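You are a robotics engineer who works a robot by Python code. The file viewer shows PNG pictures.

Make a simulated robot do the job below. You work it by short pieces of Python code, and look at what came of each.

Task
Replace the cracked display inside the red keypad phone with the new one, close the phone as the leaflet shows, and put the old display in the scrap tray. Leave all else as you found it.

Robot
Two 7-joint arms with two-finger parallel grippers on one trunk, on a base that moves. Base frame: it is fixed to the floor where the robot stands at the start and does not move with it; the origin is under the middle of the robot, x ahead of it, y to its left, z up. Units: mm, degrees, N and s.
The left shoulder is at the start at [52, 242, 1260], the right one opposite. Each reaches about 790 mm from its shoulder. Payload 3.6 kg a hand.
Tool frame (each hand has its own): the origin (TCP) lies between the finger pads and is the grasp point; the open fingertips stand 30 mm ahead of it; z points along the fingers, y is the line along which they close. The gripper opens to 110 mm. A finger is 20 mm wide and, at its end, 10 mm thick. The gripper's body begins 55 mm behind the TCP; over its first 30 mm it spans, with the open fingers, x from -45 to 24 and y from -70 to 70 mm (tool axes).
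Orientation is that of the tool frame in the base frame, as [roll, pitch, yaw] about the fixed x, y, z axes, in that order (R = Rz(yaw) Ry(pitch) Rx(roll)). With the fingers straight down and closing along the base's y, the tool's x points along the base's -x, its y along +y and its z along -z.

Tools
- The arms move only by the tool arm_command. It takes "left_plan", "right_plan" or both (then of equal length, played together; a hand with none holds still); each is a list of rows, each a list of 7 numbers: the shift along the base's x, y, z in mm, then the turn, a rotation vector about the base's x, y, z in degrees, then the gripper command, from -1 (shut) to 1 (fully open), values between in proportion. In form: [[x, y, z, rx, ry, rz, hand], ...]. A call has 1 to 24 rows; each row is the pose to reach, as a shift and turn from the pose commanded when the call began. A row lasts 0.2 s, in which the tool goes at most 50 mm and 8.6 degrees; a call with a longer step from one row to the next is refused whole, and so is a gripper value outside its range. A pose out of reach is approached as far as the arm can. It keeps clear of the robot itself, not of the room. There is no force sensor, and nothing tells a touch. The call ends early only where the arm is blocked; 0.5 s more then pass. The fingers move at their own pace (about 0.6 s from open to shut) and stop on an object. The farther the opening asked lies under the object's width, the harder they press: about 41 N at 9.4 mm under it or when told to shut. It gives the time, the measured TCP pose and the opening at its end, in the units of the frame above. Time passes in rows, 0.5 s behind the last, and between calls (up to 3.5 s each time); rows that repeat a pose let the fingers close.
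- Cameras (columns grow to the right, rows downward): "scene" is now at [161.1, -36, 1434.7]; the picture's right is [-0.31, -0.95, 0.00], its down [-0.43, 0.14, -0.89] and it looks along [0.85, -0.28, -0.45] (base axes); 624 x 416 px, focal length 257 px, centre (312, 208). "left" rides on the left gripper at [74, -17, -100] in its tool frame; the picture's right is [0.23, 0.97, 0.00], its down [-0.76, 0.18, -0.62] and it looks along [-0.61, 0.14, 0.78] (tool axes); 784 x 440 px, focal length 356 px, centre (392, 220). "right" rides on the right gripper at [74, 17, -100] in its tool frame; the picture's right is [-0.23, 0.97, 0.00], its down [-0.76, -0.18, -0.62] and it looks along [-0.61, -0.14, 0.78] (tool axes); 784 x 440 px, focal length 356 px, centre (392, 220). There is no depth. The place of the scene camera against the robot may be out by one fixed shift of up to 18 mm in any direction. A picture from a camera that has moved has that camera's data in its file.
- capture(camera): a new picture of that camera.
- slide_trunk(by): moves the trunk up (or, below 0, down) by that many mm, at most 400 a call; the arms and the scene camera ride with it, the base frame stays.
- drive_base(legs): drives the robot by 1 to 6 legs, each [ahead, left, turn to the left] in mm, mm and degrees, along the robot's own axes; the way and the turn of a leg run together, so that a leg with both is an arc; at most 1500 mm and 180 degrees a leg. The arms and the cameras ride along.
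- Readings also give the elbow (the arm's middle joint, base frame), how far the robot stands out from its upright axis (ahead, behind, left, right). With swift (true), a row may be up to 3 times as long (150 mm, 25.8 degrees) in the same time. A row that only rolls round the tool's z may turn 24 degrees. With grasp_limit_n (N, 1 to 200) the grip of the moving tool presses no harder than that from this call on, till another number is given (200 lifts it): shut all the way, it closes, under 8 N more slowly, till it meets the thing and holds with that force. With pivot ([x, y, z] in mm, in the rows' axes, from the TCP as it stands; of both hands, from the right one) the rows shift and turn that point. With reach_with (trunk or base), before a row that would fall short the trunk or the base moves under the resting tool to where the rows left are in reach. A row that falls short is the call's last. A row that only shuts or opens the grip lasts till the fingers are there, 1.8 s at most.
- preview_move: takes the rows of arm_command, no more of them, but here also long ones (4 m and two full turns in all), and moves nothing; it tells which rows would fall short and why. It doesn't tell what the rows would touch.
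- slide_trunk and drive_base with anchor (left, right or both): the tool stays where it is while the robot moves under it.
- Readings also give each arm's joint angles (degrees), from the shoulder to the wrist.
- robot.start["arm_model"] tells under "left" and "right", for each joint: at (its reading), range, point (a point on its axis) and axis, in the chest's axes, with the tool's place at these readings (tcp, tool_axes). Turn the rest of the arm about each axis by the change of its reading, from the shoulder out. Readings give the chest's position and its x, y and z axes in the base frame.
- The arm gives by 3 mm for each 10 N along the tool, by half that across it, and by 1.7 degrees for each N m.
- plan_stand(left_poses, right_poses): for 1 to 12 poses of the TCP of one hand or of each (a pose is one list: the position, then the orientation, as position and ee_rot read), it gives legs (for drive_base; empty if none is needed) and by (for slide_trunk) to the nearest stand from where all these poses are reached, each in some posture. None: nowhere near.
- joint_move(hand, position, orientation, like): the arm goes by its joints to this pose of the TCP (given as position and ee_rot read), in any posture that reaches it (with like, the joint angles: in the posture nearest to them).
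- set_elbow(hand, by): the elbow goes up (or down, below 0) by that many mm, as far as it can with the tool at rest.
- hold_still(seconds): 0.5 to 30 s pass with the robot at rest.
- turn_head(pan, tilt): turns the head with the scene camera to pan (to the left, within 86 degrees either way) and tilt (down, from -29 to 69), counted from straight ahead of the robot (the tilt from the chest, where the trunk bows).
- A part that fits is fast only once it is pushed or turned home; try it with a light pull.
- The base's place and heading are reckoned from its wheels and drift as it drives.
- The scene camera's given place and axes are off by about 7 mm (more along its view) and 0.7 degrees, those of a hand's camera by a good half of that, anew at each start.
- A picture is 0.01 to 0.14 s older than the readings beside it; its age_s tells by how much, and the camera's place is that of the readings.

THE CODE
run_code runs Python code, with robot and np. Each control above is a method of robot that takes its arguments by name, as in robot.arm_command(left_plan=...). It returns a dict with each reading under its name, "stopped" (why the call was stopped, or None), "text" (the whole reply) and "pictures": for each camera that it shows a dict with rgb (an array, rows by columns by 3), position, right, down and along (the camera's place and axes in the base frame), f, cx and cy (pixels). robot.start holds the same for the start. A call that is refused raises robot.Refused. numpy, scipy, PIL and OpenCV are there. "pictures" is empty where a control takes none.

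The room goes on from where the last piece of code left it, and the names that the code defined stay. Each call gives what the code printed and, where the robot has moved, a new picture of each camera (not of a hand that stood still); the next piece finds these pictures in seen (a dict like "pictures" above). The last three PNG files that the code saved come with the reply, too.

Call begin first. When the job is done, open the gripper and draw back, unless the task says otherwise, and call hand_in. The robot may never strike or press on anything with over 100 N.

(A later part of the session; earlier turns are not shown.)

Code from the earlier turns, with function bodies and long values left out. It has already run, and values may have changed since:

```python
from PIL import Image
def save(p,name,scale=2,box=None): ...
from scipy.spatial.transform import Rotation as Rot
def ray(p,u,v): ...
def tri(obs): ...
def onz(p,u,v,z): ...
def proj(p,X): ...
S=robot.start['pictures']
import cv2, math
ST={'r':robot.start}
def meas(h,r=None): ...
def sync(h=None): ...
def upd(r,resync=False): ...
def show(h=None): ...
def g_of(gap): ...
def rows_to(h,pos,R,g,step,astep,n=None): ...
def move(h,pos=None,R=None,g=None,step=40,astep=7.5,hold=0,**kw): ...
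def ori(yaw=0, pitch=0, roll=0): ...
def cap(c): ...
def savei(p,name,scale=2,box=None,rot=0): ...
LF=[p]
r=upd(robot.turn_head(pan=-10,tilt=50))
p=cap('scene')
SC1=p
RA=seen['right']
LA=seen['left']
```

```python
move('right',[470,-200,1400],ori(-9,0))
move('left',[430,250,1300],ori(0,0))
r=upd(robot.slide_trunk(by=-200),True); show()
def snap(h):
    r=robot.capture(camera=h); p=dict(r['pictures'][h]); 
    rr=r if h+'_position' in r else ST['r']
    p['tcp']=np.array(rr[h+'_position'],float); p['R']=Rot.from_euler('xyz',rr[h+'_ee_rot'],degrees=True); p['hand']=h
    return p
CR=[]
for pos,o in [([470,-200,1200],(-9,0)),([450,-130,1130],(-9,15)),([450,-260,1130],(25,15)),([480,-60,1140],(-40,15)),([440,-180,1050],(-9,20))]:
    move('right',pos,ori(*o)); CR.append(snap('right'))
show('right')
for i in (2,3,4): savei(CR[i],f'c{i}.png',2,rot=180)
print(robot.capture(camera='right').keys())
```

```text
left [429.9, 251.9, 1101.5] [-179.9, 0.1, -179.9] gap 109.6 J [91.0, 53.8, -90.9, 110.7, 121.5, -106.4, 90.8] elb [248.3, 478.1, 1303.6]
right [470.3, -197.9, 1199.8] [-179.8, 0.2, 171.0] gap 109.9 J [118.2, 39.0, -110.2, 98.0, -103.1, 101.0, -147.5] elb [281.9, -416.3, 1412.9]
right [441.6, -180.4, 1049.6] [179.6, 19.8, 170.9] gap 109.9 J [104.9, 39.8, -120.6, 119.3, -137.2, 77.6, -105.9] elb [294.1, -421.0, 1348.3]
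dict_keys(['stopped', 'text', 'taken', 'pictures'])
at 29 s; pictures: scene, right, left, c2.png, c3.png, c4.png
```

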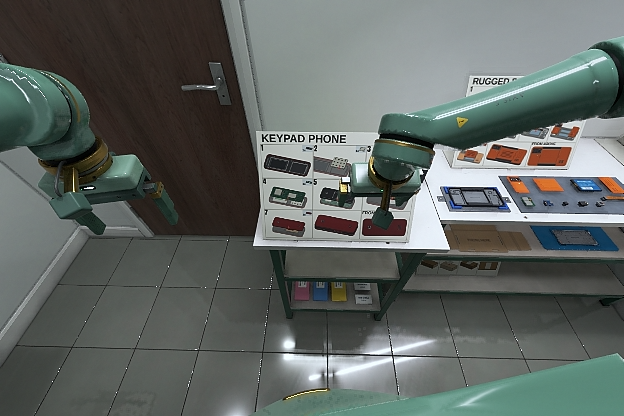

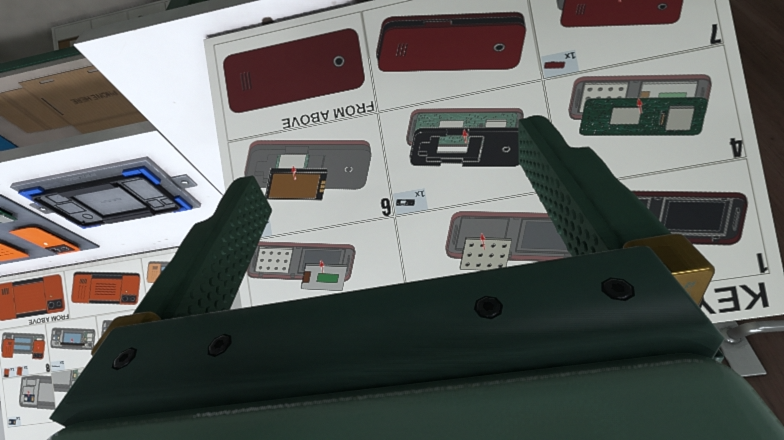

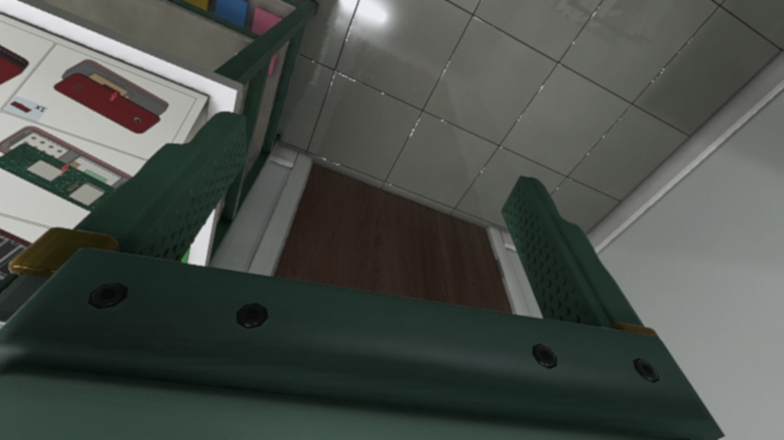

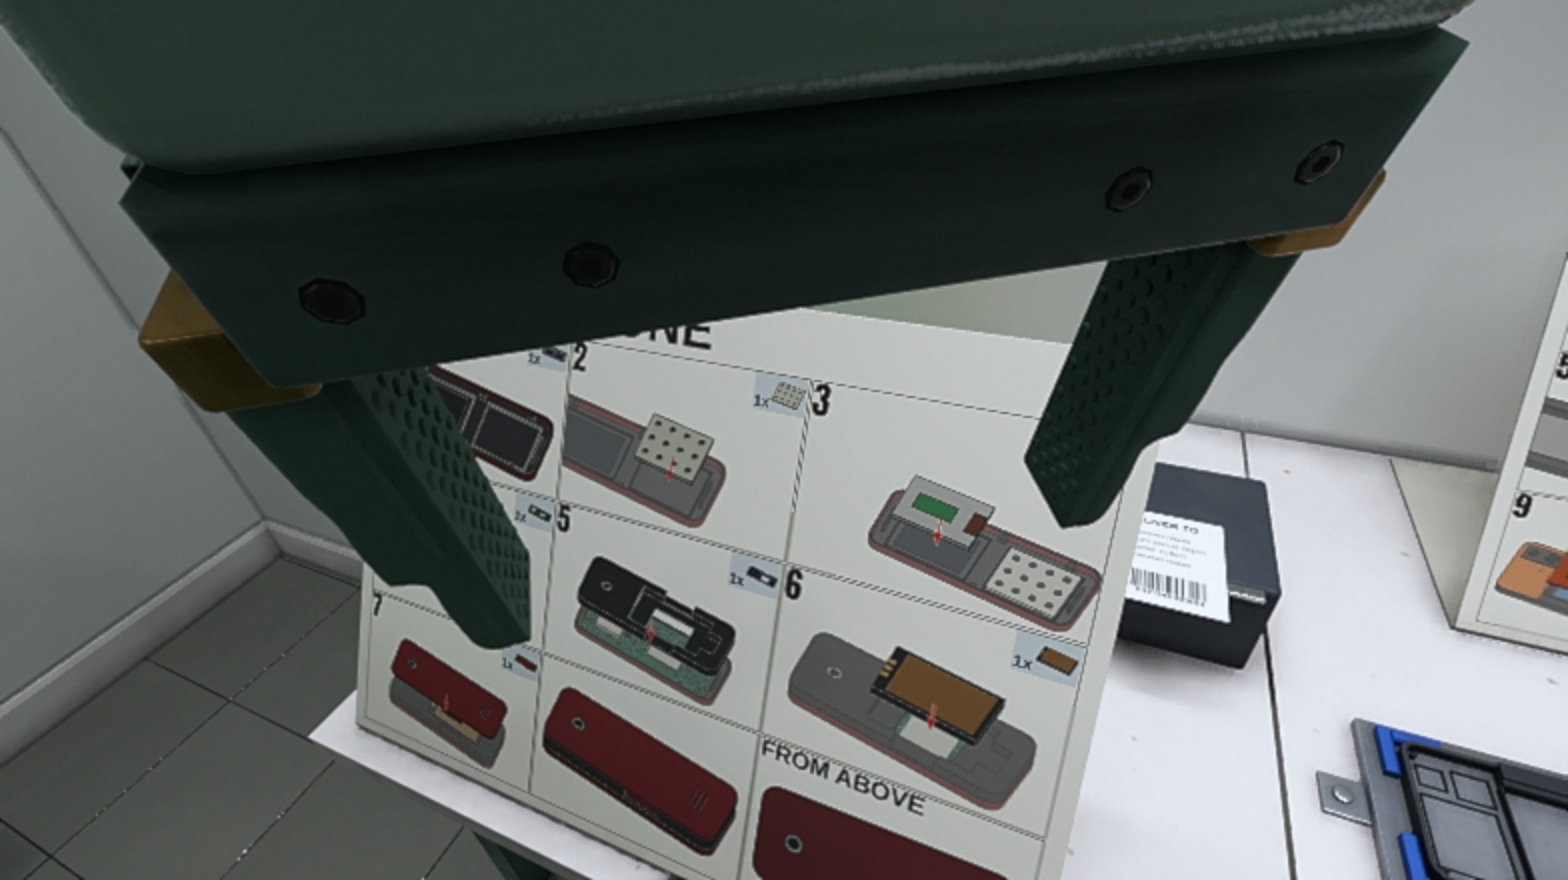

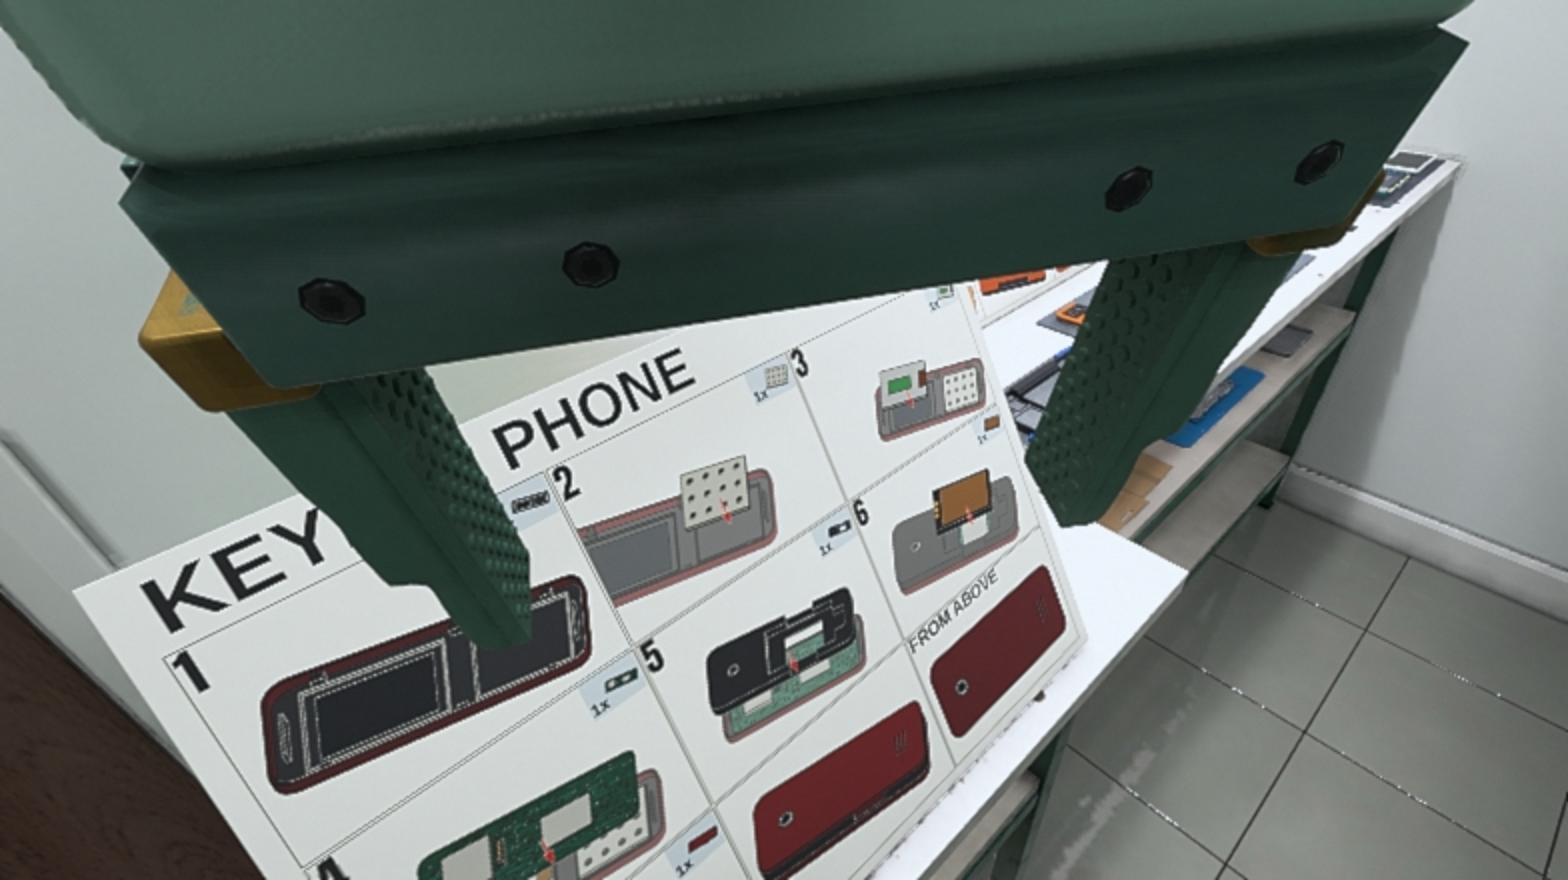

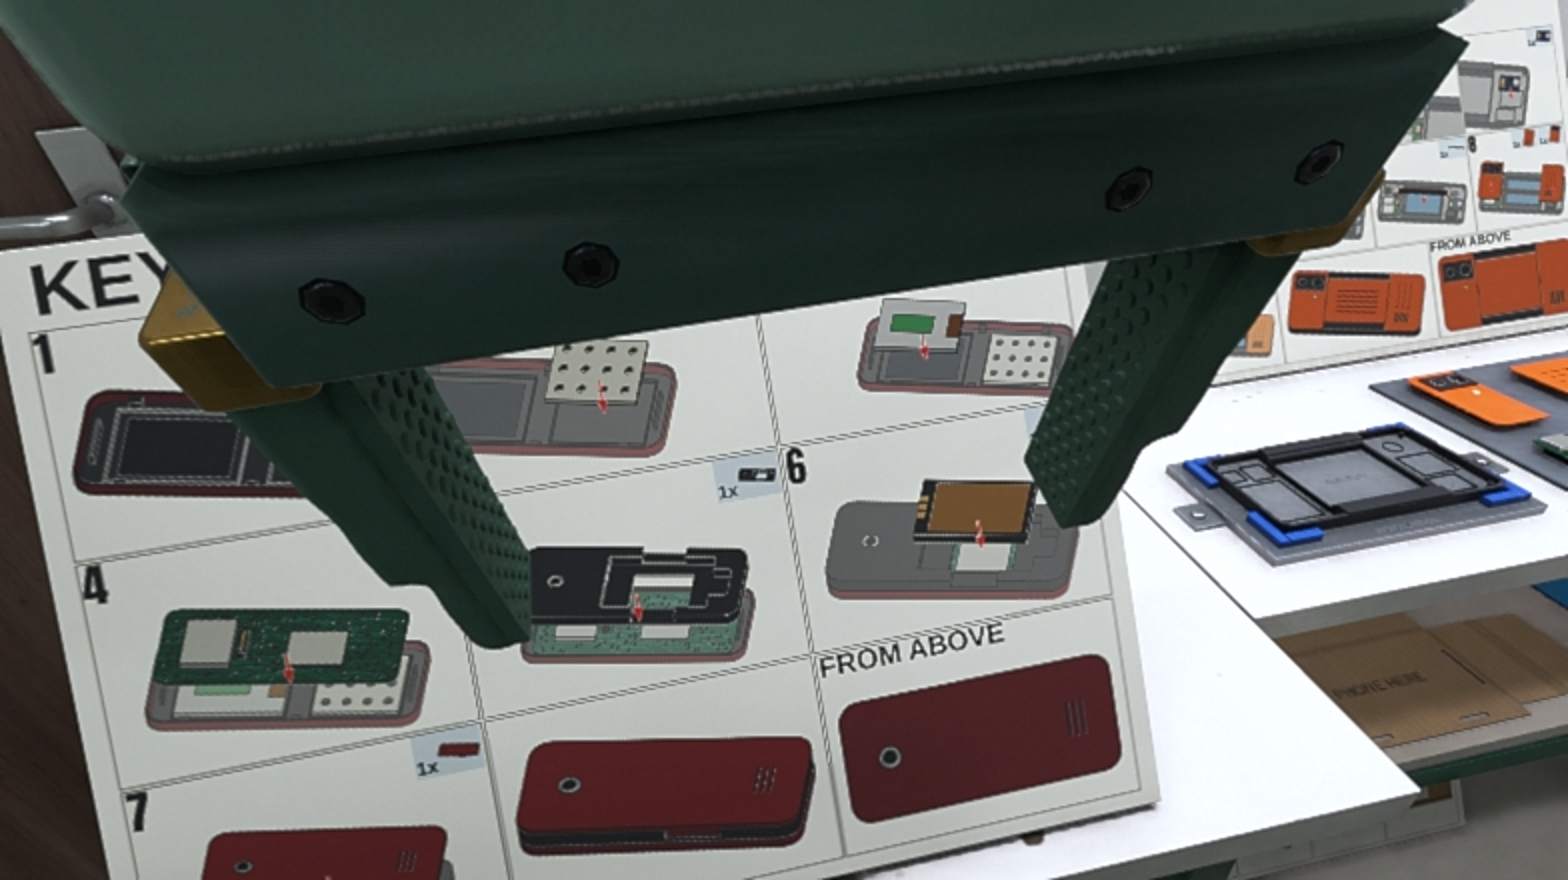

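```python
from scipy.optimize import least_squares
def mask_for(h):
    m=np.full((440,784),255,np.uint8)
    if h=='right':
        poly=[(40,440),(40,420),(88,335),(125,305),(180,235),(235,170),(260,170),(278,210),(245,300),(560,252),(512,170),(512,110),(550,110),(600,140),(680,228),(722,260),(722,330),(784,400),(784,440)]
    else:
        poly=[(0,440),(0,250),(30,222),(80,218),(160,138),(220,105),(252,110),(252,170),(195,258),(535,310),(495,210),(518,170),(545,175),(590,230),(665,322),(735,440)]
    cv2.fillPoly(m,[np.array(poly,np.int32)],0); return m
def Rc(p): return np.array([p['right'],p['down'],p['along']],float).T
def orthon(M):
    U,_,Vt=np.linalg.svd(M); return U@Vt
sift=cv2.SIFT_create(contrastThreshold=0.02)
def feats(p,mask=None):
    g=cv2.cvtColor(np.asarray(p['rgb']).astype('uint8'),cv2.COLOR_RGB2GRAY)
    g=cv2.resize(g,None,fx=2,fy=2,interpolation=cv2.INTER_CUBIC)
    m=mask_for(p['hand']) if mask is None else mask
    k,d=sift.detectAndCompute(g,cv2.resize(m,None,fx=2,fy=2,interpolation=cv2.INTER_NEAREST))
    return np.array([((a.pt[0]+.5)/2-0.125,(a.pt[1]+.5)/2-0.125) for a in k]),d   # continuous coords, pixel centre at +0.5
def matches(ps,thr=12):
    F=[feats(p) for p in ps]; out=[]
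    bf=cv2.BFMatcher()
    for i in range(len(ps)):
        for j in range(i+1,len(ps)):
            if F[i][1] is None or F[j][1] is None or len(F[j][1])<2: continue
            for m,n in bf.knnMatch(F[i][1],F[j][1],k=2):
                if m.distance<0.7*n.distance:
                    a=F[i][0][m.queryIdx];b=F[j][0][m.trainIdx]
                    X,e=tri([(ps[i],*a),(ps[j],*b)])
                    if max(e)<thr and (X-ps[i]['position'])@ps[i]['along']>80: out.append((i,j,a,b))
    return out
def corr(p,x):
    R=orthon(Rc(p)); q=dict(p)
    q['position']=np.array(p['position'])+R@x[3:6]
    R2=R@Rot.from_rotvec(x[:3],degrees=True).as_matrix()
    q['right'],q['down'],q['along']=R2.T
    if len(x)>6: q['f']=p['f']*(1+x[6])
    if len(x)>7: q['k1']=x[7]
    return q
def rays(p,uv):
    uv=np.asarray(uv,float).reshape(-1,2)
    n=(uv-[p['cx'],p['cy']])/p['f']
    if p.get('k1'): n=n*(1+p['k1']*(n**2).sum(1,keepdims=True))
    d=np.c_[n,np.ones(len(n))]@Rc(p).T
    return d/np.linalg.norm(d,axis=1,keepdims=True)
def epi_res(qs,M):
    res=[]
    for (i,j),(A,B) in M.items():
        da=rays(qs[i],A);db=rays(qs[j],B);t=qs[j]['position']-qs[i]['position'];t=t/np.linalg.norm(t)
        na=np.cross(t,da);nb=np.cross(t,db)
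        e=(na*db).sum(1)/np.sqrt((na**2).sum(1)+(nb**2).sum(1))
        res.append(e*356)
    return np.concatenate(res)
def group(ms):
    M={}
    for i,j,a,b in ms: M.setdefault((i,j),([],[])); M[(i,j)][0].append(a); M[(i,j)][1].append(b)
    return M
for p in LF: p['hand']='right'
PS=CR+LF
ms=matches(PS); M=group(ms); print({k:len(v[0]) for k,v in M.items()})
for n in (6,7,8):
    f=lambda x: epi_res([corr(p,x) for p in PS],M)
    s=least_squares(f,np.zeros(n),loss='cauchy',f_scale=0.5)
    print(n,s.x.round(3),np.median(abs(f(np.zeros(n)))),np.median(abs(s.fun)))
```

```text
{(0, 1): 339, (0, 2): 174, (0, 3): 194, (0, 4): 227, (0, 5): 569, (0, 6): 517, (1, 2): 228, (1, 3): 267, (1, 4): 569, (1, 5): 601, (1, 6): 268, (2, 3): 113, (2, 4): 146, (2, 5): 208, (2, 6): 92, (3, 4): 169, (3, 5): 214, (3, 6): 129, (4, 5): 481, (4, 6): 153, (5, 6): 377}
6 [-0.16   0.344  0.399  1.279 -2.798  1.526] 0.60487389592719 0.3841787691979152
7 [-1.000e-03  2.870e-01  4.110e-01  1.629e+00 -1.876e+00 -2.429e+00
  1.500e-02] 0.60487389592719 0.3752519476516905
8 [ 0.019  0.262  0.467  1.764 -2.158 -0.625  0.015  0.007] 0.60487389592719 0.36169074064431933
at 29 s; pictures: none, as the robot has not moved
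```

```python
XR=np.array([-0.16,0.344,0.399,1.279,-2.798,1.526])
QS=[corr(p,XR) for p in PS]
pts=[]
for i,j,a,b in ms:
    if np.linalg.norm(QS[i]['position']-QS[j]['position'])<90: continue
    X,e=tri([(QS[i],*a),(QS[j],*b)])
    if max(e)<1: pts.append(X)
pts=np.array(pts); print(len(pts))
L=pts[(pts[:,1]>-340)&(pts[:,1]<60)&(pts[:,0]<760)&(pts[:,2]>800)]
def fitplane(L,t=3):
    k=np.ones(len(L),bool)
    for tt in (30,15,8,t,t):
        c=L[k].mean(0);n=np.linalg.svd(L[k]-c,full_matrices=False)[2][2];k=abs((L-c)@n)<tt
    return c,n*np.sign(n[2]),k.sum()
lc,ln,kk=fitplane(L); print(lc,ln,kk,np.degrees(np.arctan2(-ln[1],-ln[0])))
def onplane(p,u,v,c,n):
    o,d=ray(p,u,v);return (o+d*((c-o)@n)/(d@n)).round(1)
print('TL',onplane(QS[3],784-74/2,440-592/2,lc,ln),'BR',onplane(QS[4],784-1157/2,440-802/2,lc,ln),'BL',onplane(QS[2],784-357/2,440-724/2,lc,ln),'TR',onplane(corr(RA,XR),301,87,lc,ln),onplane(corr(RA,XR),609,31,lc,ln))
print('table FR',tri([(QS[4],784-1418/2,440-792/2),(QS[3],784-1189/2,440-570/2),(QS[5],784-1595/2.5,290-618/2.5)]))
print('table FL',tri([(QS[2],784-311/2,440-737/2),(corr(S['right'],XR),703,148)]))
q=corr(RA,XR)
print('phone', tri([(q,423,110),(QS[6],440,188)]),'tray', tri([(q,402,162),(QS[6],408,246)]))
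```

```text
3988
[ 585.09244165 -165.12793627  952.35490923] [-0.85050751  0.17273304  0.49678998] 2690 -11.480289696627556
TL [ 691.1   37.6 1063.4] BR [ 463.5 -337.5  804.1] BL [545.1  68.8 802.6] TR [ 604.3 -369.4 1056.3] [ 693.3   39.7 1066.4]
table FR (array([ 423.9, -444.9,  799. ]), [1.5, 0.7, 1.0])
table FL (array([534.1,  98. , 797. ]), [0.2, 0.2])
phone (array([ 811.5, -233.6,  823. ]), [0.7, 0.7]) tray (array([ 929.7, -329.7,  800.2]), [2.6, 2.6])
at 29 s; pictures: none, as the robot has not moved
```

```python
CAMT={'right':np.array([74,17,-100.]),'left':np.array([74,-17,-100.])}
p=QS[0]; RCT={'right':p['R'].inv().as_matrix()@Rc(p)}; 
print(RCT['right'].T.round(3), p['R'].inv().apply(p['position']-p['tcp']))
def look_pose(h,X,R,D,uv=(392,130)):
    d=RCT[h]@np.array([(uv[0]-392)/356.5,(uv[1]-220)/356.5,1]); d/=np.linalg.norm(d)
    return np.array(X)-R.apply(d)*D-R.apply(CAMT[h])
TL=np.array([691.1,37.6,1063.4]);BL=np.array([545.1,68.8,802.6]);BR=np.array([463.5,-337.5,804.1])
ex=(BR-BL)/np.linalg.norm(BR-BL); ey=(BL-TL)/np.linalg.norm(BL-TL)
def rect(q,O,ex,ey,w,h,s,interp=cv2.INTER_CUBIC):
    xs=(np.arange(int(w*s))+.5)/s; ys=(np.arange(int(h*s))+.5)/s
    P=np.array(O)[None,None]+xs[None,:,None]*ex+ys[:,None,None]*ey
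    d=(P-q['position'])@Rc(q)
    u=q['cx']+q['f']*d[...,0]/d[...,2]-.5; v=q['cy']+q['f']*d[...,1]/d[...,2]-.5
    return cv2.remap(np.asarray(q['rgb']).astype('uint8'),u.astype('f4'),v.astype('f4'),interp)
PAN={}
Rl=ori(-11.5+8,36)
for row in range(3):
    for col in (range(3) if row%2==0 else range(2,-1,-1)):
        C=TL+ex*(74+133*col)+ey*(82+85*row)
        tp=look_pose('right',C,Rl,205,(400,120))
        move('right',tp,Rl)
        PAN[(row,col)]=(snap('right'),C)
show('right')
for row in range(3):
    ims=[rect(corr(PAN[(row,c)][0],XR),PAN[(row,c)][1]-ex*72-ey*50,ex,ey,144,100,4.5) for c in range(3)]
    Image.fromarray(np.hstack(ims)).save(f'row{row}.png')
```

```text
[[-0.231  0.973 -0.008]
 [-0.757 -0.185 -0.627]
 [-0.611 -0.139  0.779]] [ 73.98487931  19.64008194 -98.34196816]
off by [ 3.26e+01  1.29e+02 -1.00e-01] 1.3
1309.6]
right hand out of reach, approached as far as the arm can: row 1 (row 1: joint 3, 5 at its end (1 is at the shoulder); short by 24.0 mm and 1.0 degrees)
right joints allow a turn about the tool's z of: [240.0, -100.0]
trunk travel left (down, up): [-425.0, 338.0]
robot x, y, heading: [-1.7, 1.4, 0.1]
stands out: [506.0, 270.0, 542.0, 361.0]
chest position: [22.4, 0.4, 1312.7]
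chest axes: [[0.9982, 0.0, -0.0591], [0.0, 1.0, -0.0003], [0.0591, 0.0003, 0.9982]]
head pan, tilt: [-10.1, 50.1]
right [477.6, -141.2, 914.0] [-179.3, 34.9, 176.7] gap 109.9 J [97.7, 12.7, -146.5, 102.8, -163.8, 60.0, -63.8] elb [349.7, -295.8, 1309.6]
at 40 s; pictures: scene, right, row0.png, row1.png, row2.png
```

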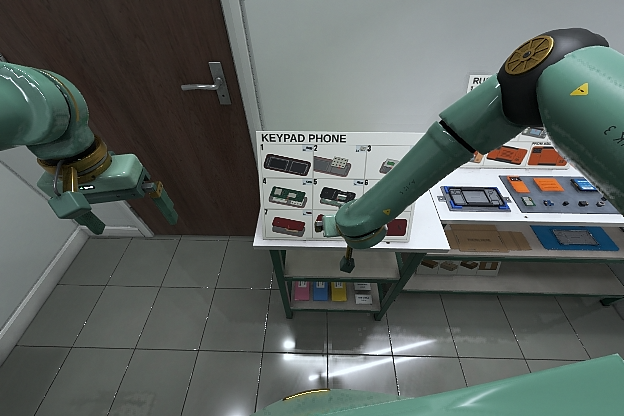

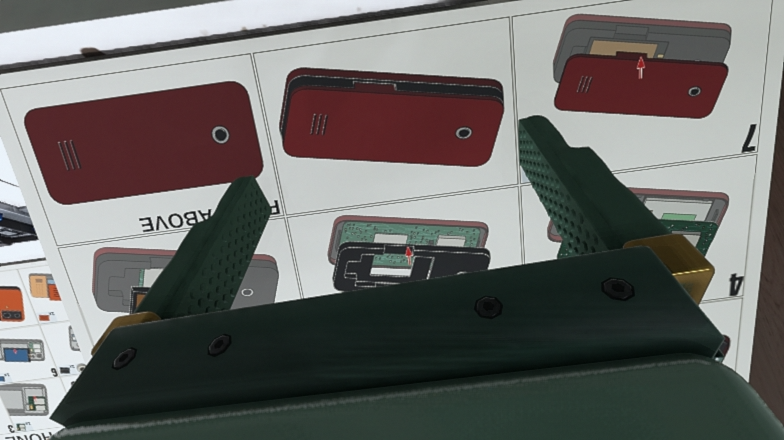

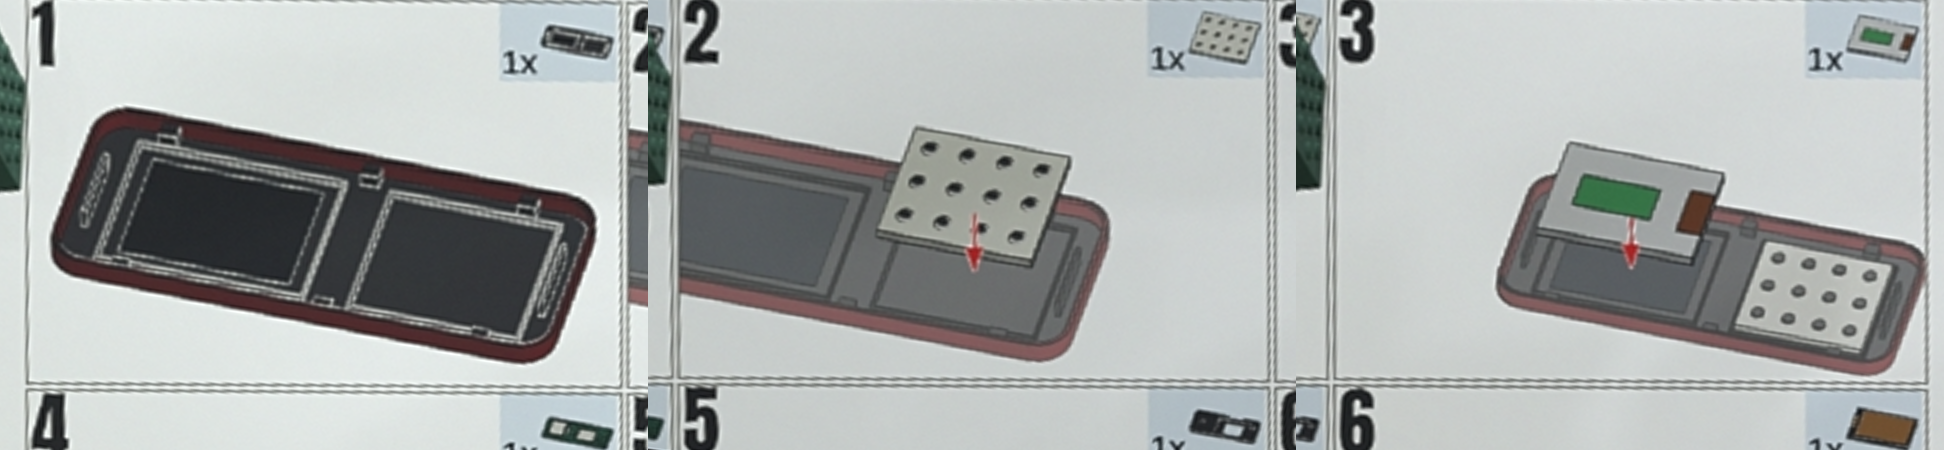

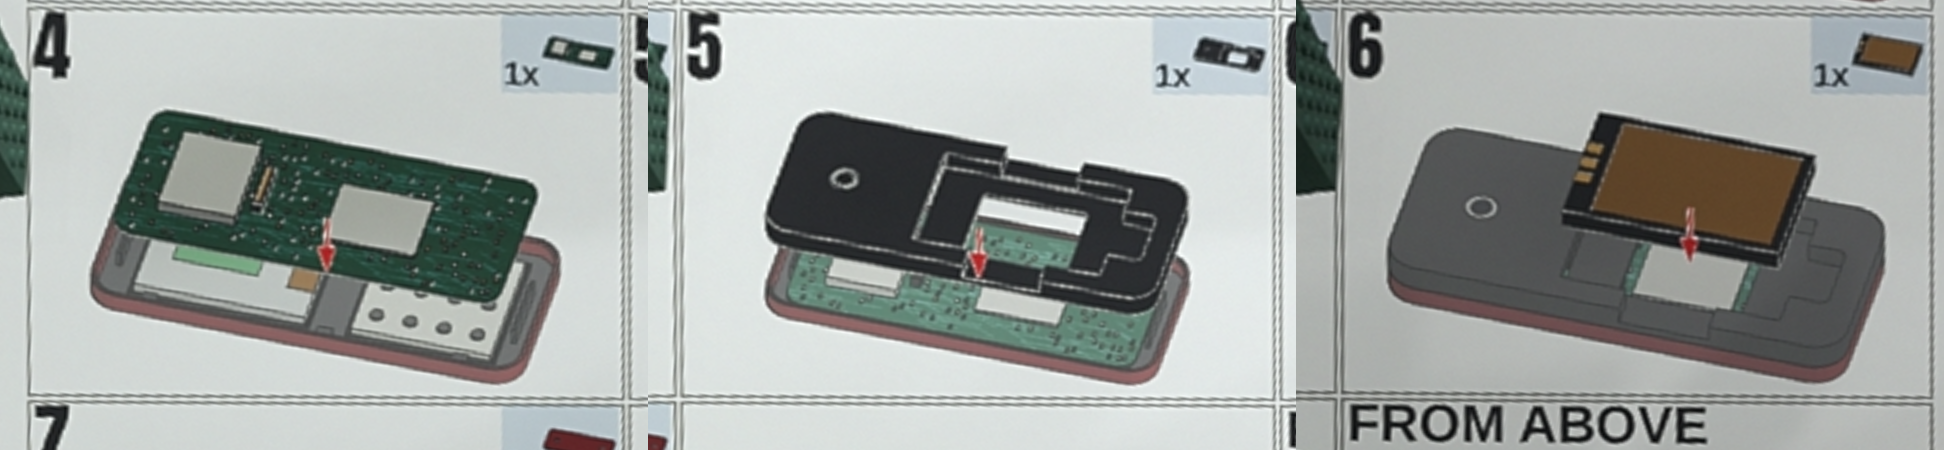

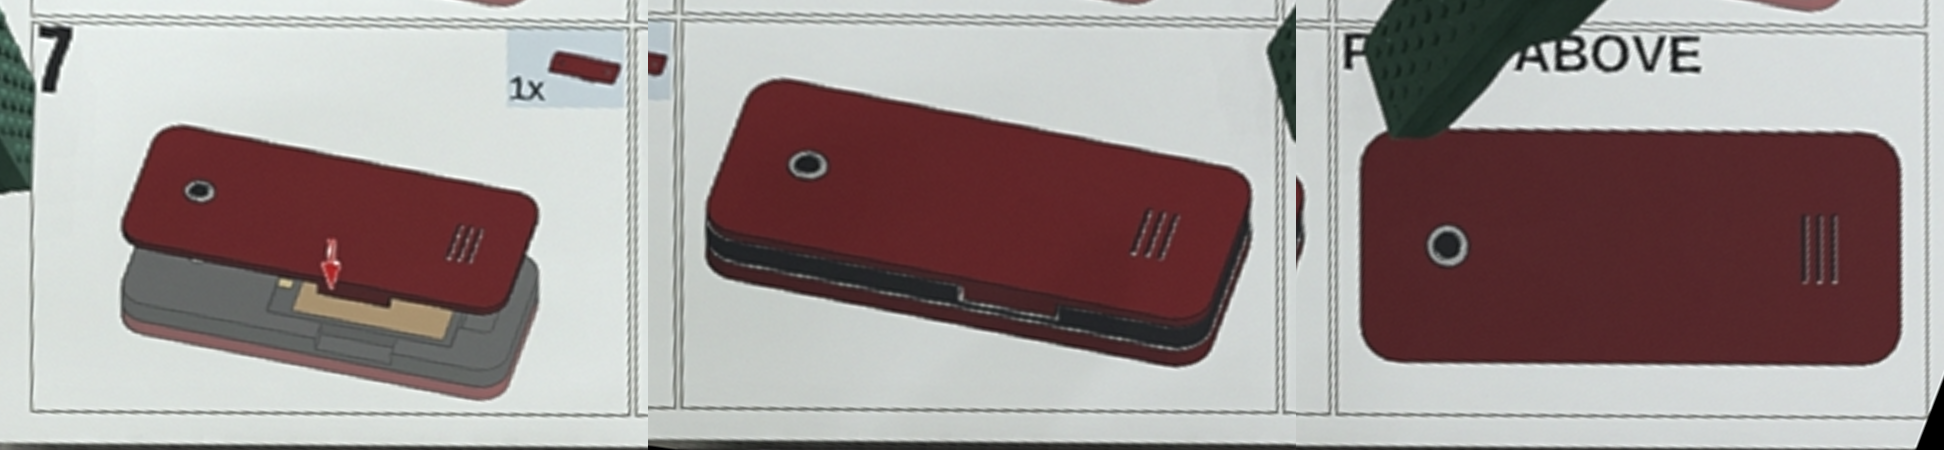

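```python
move('right',[440,-130,1000],ori(-5,20))
move('right',[400,-200,1150],ori(0,0)); show('right')
def pan(row,c,s=7): return rect(corr(PAN[(row,c)][0],XR),PAN[(row,c)][1]-ex*68-ey*32,ex,ey,136,72,s,cv2.INTER_LANCZOS4)
def gam(a,g=0.7): return (255*(a/255.)**g).astype('uint8')
Image.fromarray(gam(np.vstack([np.hstack([pan(0,0),pan(0,2)]),np.hstack([pan(1,0),pan(1,1)])]))).save('a.png')
Image.fromarray(gam(np.vstack([np.hstack([pan(1,2),pan(2,0)]),np.hstack([pan(2,1),pan(0,1)])]))).save('b.png')
```

```text
right [395.6, -200.0, 1152.9] [179.8, -0.1, 179.7] gap 109.9 J [127.5, 42.0, -127.2, 118.3, -95.5, 80.4, -138.0] elb [255.4, -431.0, 1441.6]
at 43 s; pictures: scene, right, a.png, b.png
```

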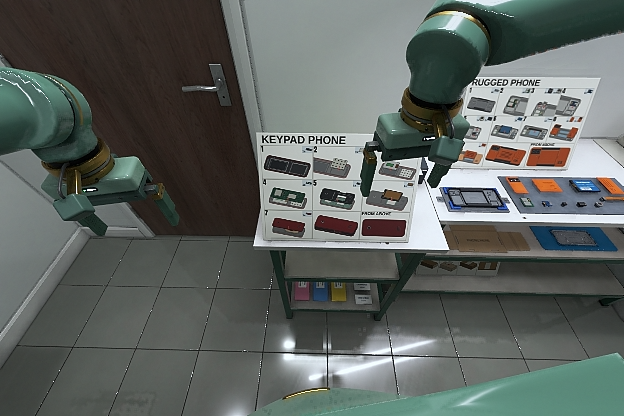

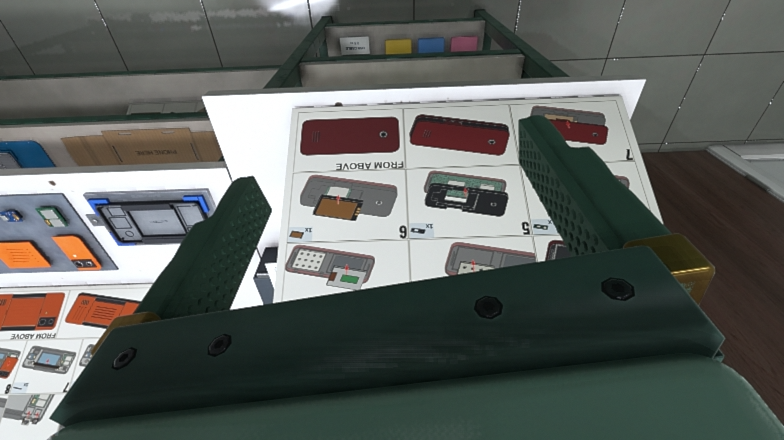

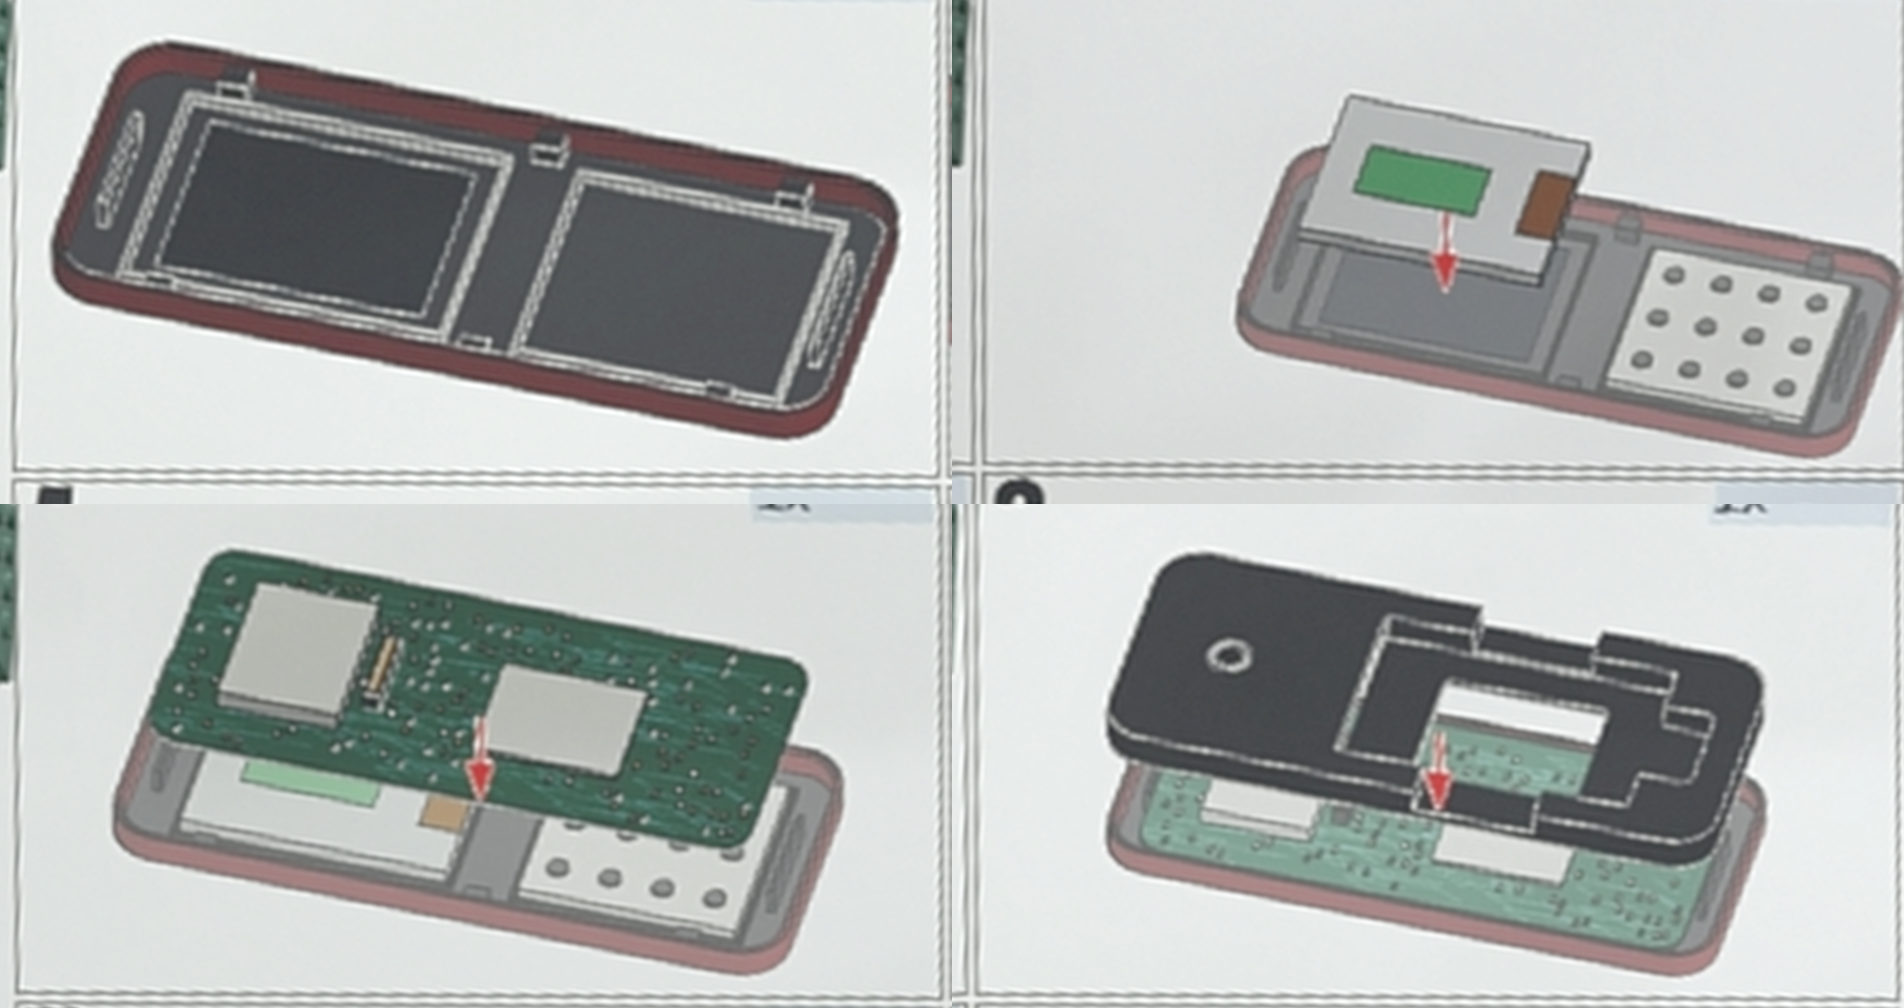

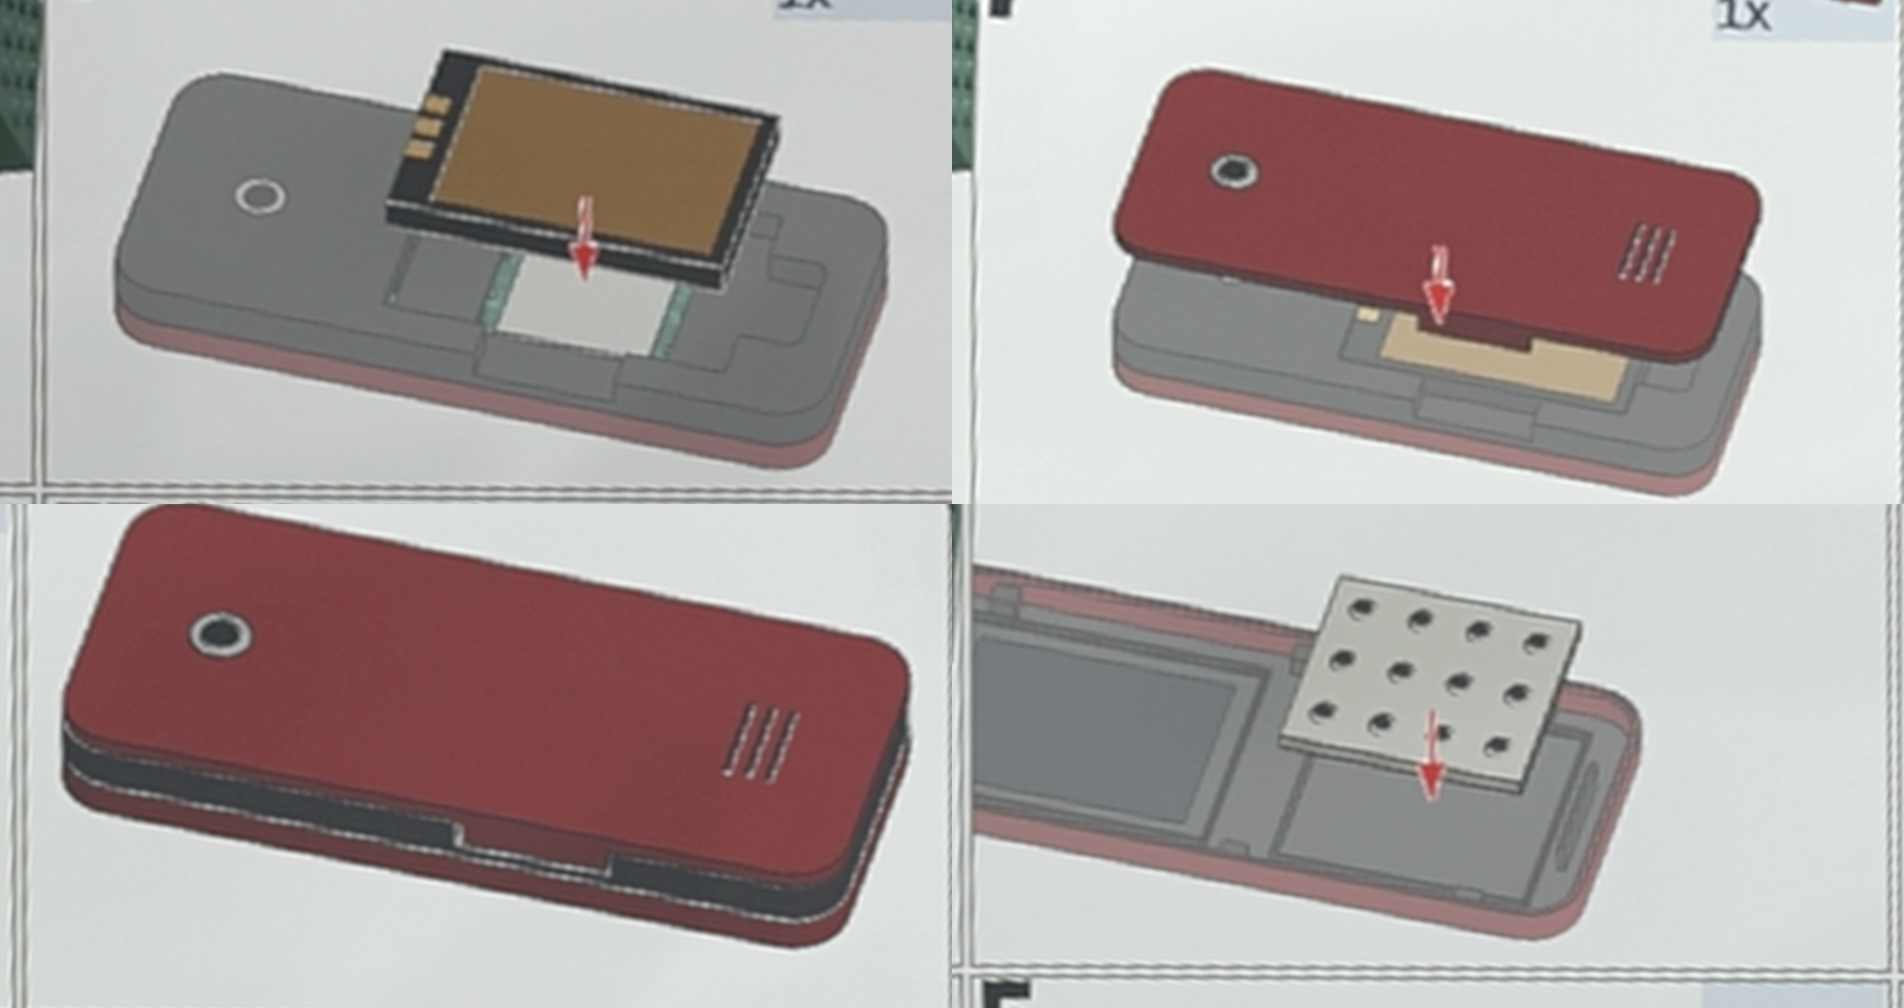

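```python
move('right',[400,-200,1150],ori(-70,0))
move('right',[400,-200,1150],ori(-140,0))
p=snap('right'); BASEP=p; savei(p,'a.png',2,rot=180); show()
print(ST['r']['text'][-420:])
```

```text
left [430.5, 250.8, 1100.5] [180.0, 0.1, -180.0] gap 109.6 J [90.7, 53.7, -91.2, 110.5, 121.0, -105.9, 90.4] elb [250.1, 476.0, 1302.9]
right [397.1, -199.2, 1151.1] [-180.0, 0.2, 39.5] gap 109.9 J [123.5, 43.4, -121.9, 117.9, -99.7, 85.3, 1.7] elb [257.9, -435.3, 1425.5]
es: [123.5, 43.4, -121.9, 117.9, -99.7, 85.3, 1.7]
right_elbow: [257.9, -435.3, 1425.5]
right joints allow a turn about the tool's z of: [170.0, -170.0]
trunk travel left (down, up): [-431.0, 332.0]
robot x, y, heading: [-1.7, 1.4, 0.1]
stands out: [491.0, 270.0, 541.0, 512.0]
chest position: [21.2, 0.4, 1315.6]
chest axes: [[0.9984, 0.0, -0.0569], [0.0, 1.0, 0.0], [0.0569, 0.0, 0.9984]]
head pan, tilt: [-10.1, 50.1]
at 48 s; pictures: scene, right, a.png
```

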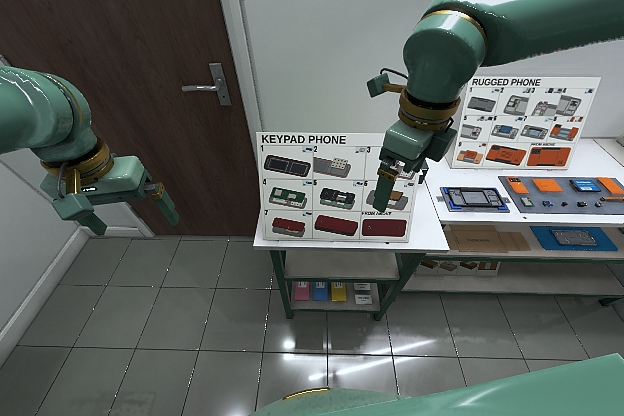

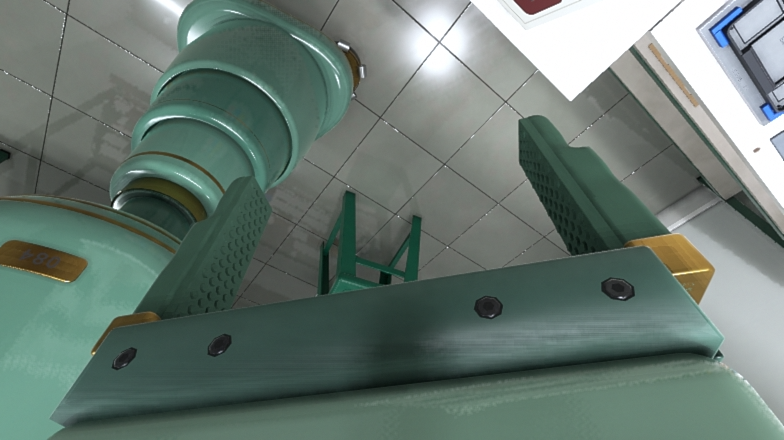

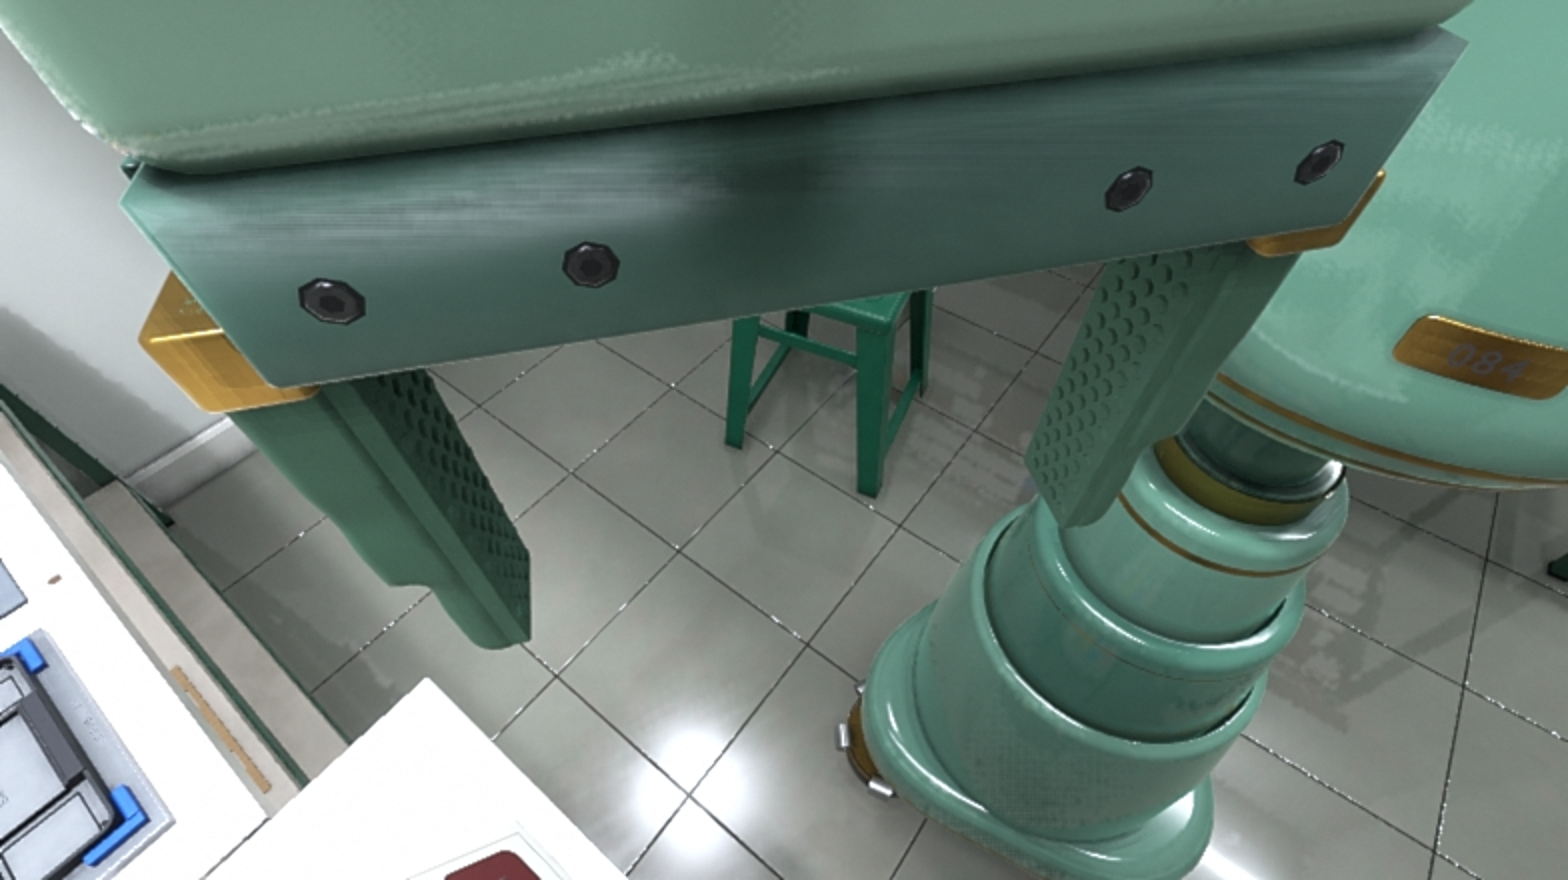

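```python
q=corr(BASEP,XR)
print('wheel',onz(q,366,70,60),'corner',onz(q,178,30,200),onz(q,352,85,200),'front',onz(q,270,8,200))
AM=robot.start['arm_model']
def fk(h,J):
    m=AM[h]; R=np.eye(3); t=np.zeros(3); pts=[]; axs=[]
    for i in range(7):
        p=np.array(m['point'][i]);a=np.array(m['axis'][i]);a=a/np.linalg.norm(a)
        pts.append(R@p+t); axs.append(R@a)
        Ri=Rot.from_rotvec(a*np.radians(J[i]-m['at'][i])).as_matrix()
        t=R@(p-Ri@p)+t; R=R@Ri
    return R@np.array(m['tcp'])+t, R@orthon(np.array(m['tool_axes']).T), np.array(pts), np.array(axs)
def chest(r=None):
    r=r or ST['r']; return np.array(r['chest position']),orthon(np.array(r['chest axes']).T)
def fkw(h,J,ch=None):
    c,C=ch or chest(); p,R,pts,_=fk(h,J); return C@p+c,Rot.from_matrix(C@R),pts@C.T+c
for h in ('left','right'):
    p,R,pts=fkw(h,ST['r'][h+'_joint angles']); print(h,p.round(1),R.as_euler('xyz',degrees=True).round(1),pts.round(0).tolist())
def ik(h,pos,R,J0,ch=None,elbow=None,we=0.02):
    lo,hi=np.array(AM[h]['range']).T
    def f(J):
        p,Rr,pts=fkw(h,J,ch)
        e=list(p-pos)+list((Rr*R.inv()).as_rotvec(degrees=True)*4)
        if elbow is not None: e+=list((pts[3]-elbow)*we)
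        else: e+=list((J-J0)*0.005)
        return e
    s=least_squares(f,np.clip(J0,lo+3.1,hi-3.1),bounds=(lo+3,hi-3),max_nfev=60)
    p,Rr,pts=fkw(h,s.x,ch)
    return s.x,np.linalg.norm(p-pos),pts
q=corr(RA,XR)
# door handle, wall
print('handle tip',tri([(q,737,174),(QS[6],784,0)])[0] if 0 else '', tri([(q,668,184),(corr(CR[4],XR),784-105/2,440-212/2)]))
print('handle', tri([(q,668,184),(SC1,0,0)]) if 0 else '')
print('table back edge',onz(q,286,203,799),onz(q,510,166,799),'left',onz(q,549,50,799))
print('mat',onz(q,536,48,801),onz(q,382,178,801),onz(q,359,82,801))
print('phone',onz(q,421,90,815),onz(q,474,81,815),onz(q,475,102,815),onz(q,423,111,815),'disp',onz(q,510,143,803))
```

```text
wheel [ 129.8 -254.7   60. ] corner [ 45.7 239.4 200. ] [ 113.6 -224.5  200. ] front [201.3  35.8 200. ]
left [ 430.1  251.2 1100.9] [-179.9    0.   180. ] [[40.0, 174.0, 1315.0], [40.0, 242.0, 1315.0], [96.0, 318.0, 1312.0], [248.0, 476.0, 1305.0], [323.0, 415.0, 1300.0], [430.0, 251.0, 1291.0], [430.0, 251.0, 1236.0]]
right [ 396.8 -197.9 1150.8] [1.798e+02 1.000e-01 3.950e+01] [[40.0, -173.0, 1315.0], [40.0, -241.0, 1315.0], [99.0, -306.0, 1349.0], [259.0, -438.0, 1424.0], [321.0, -367.0, 1403.0], [397.0, -197.0, 1341.0], [397.0, -197.0, 1286.0]]
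handle tip  (array([1043.2,  152.9, 1025.5]), [9.6, 9.6])
handle 
table back edge [ 927.7 -665.2  799. ] [1051.6  -77.3  799. ] left [801.6  46.  799. ]
mat [786.5  21.1 801. ] [ 954.7 -392.2  801. ] [ 709.1 -339.9  801. ]
phone [ 771.3 -222.7  815. ] [ 796.7 -113.2  815. ] [ 842.4 -122.   815. ] [ 817.4 -234.1  815. ] disp [982.5 -66.4 803. ]
at 48 s; pictures: none, as the robot has not moved
```

```python
move('right',[400,-200,1220],ori(-70,0))
move('right',[400,-180,1220],ori(0,0))
rng=np.random.default_rng(0)
def iks(h,pos,R,ch=None,elbow=None,n=25):
    lo,hi=np.array(AM[h]['range']).T; out=[]
    for k in range(n):
        J,e,pts=ik(h,np.array(pos,float),R,rng.uniform(lo,hi),ch,elbow)
        if e<3 and not any(abs(J-o[0]).max()<10 for o in out): out.append((J,e,pts))
    return out
for pos,o in [([380,100,1080],(-20,55))]:
    for J,e,pts in iks('left',pos,ori(*o),elbow=np.array([130,290,1000.])):
        print(J.round(0),round(e,1),pts[3].round(0),pts[5].round(0))
show()
```

```text
left [430.5, 250.9, 1100.4] [-179.9, 0.1, -180.0] gap 109.6 J [90.6, 53.7, -91.2, 110.4, 120.8, -105.8, 90.4] elb [250.1, 476.0, 1302.9]
right [397.9, -177.5, 1221.3] [179.8, -0.1, 180.0] gap 109.9 J [131.9, 39.9, -119.5, 114.4, -91.2, 91.3, -143.3] elb [249.7, -420.3, 1467.4]
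at 52 s; pictures: scene, right
```

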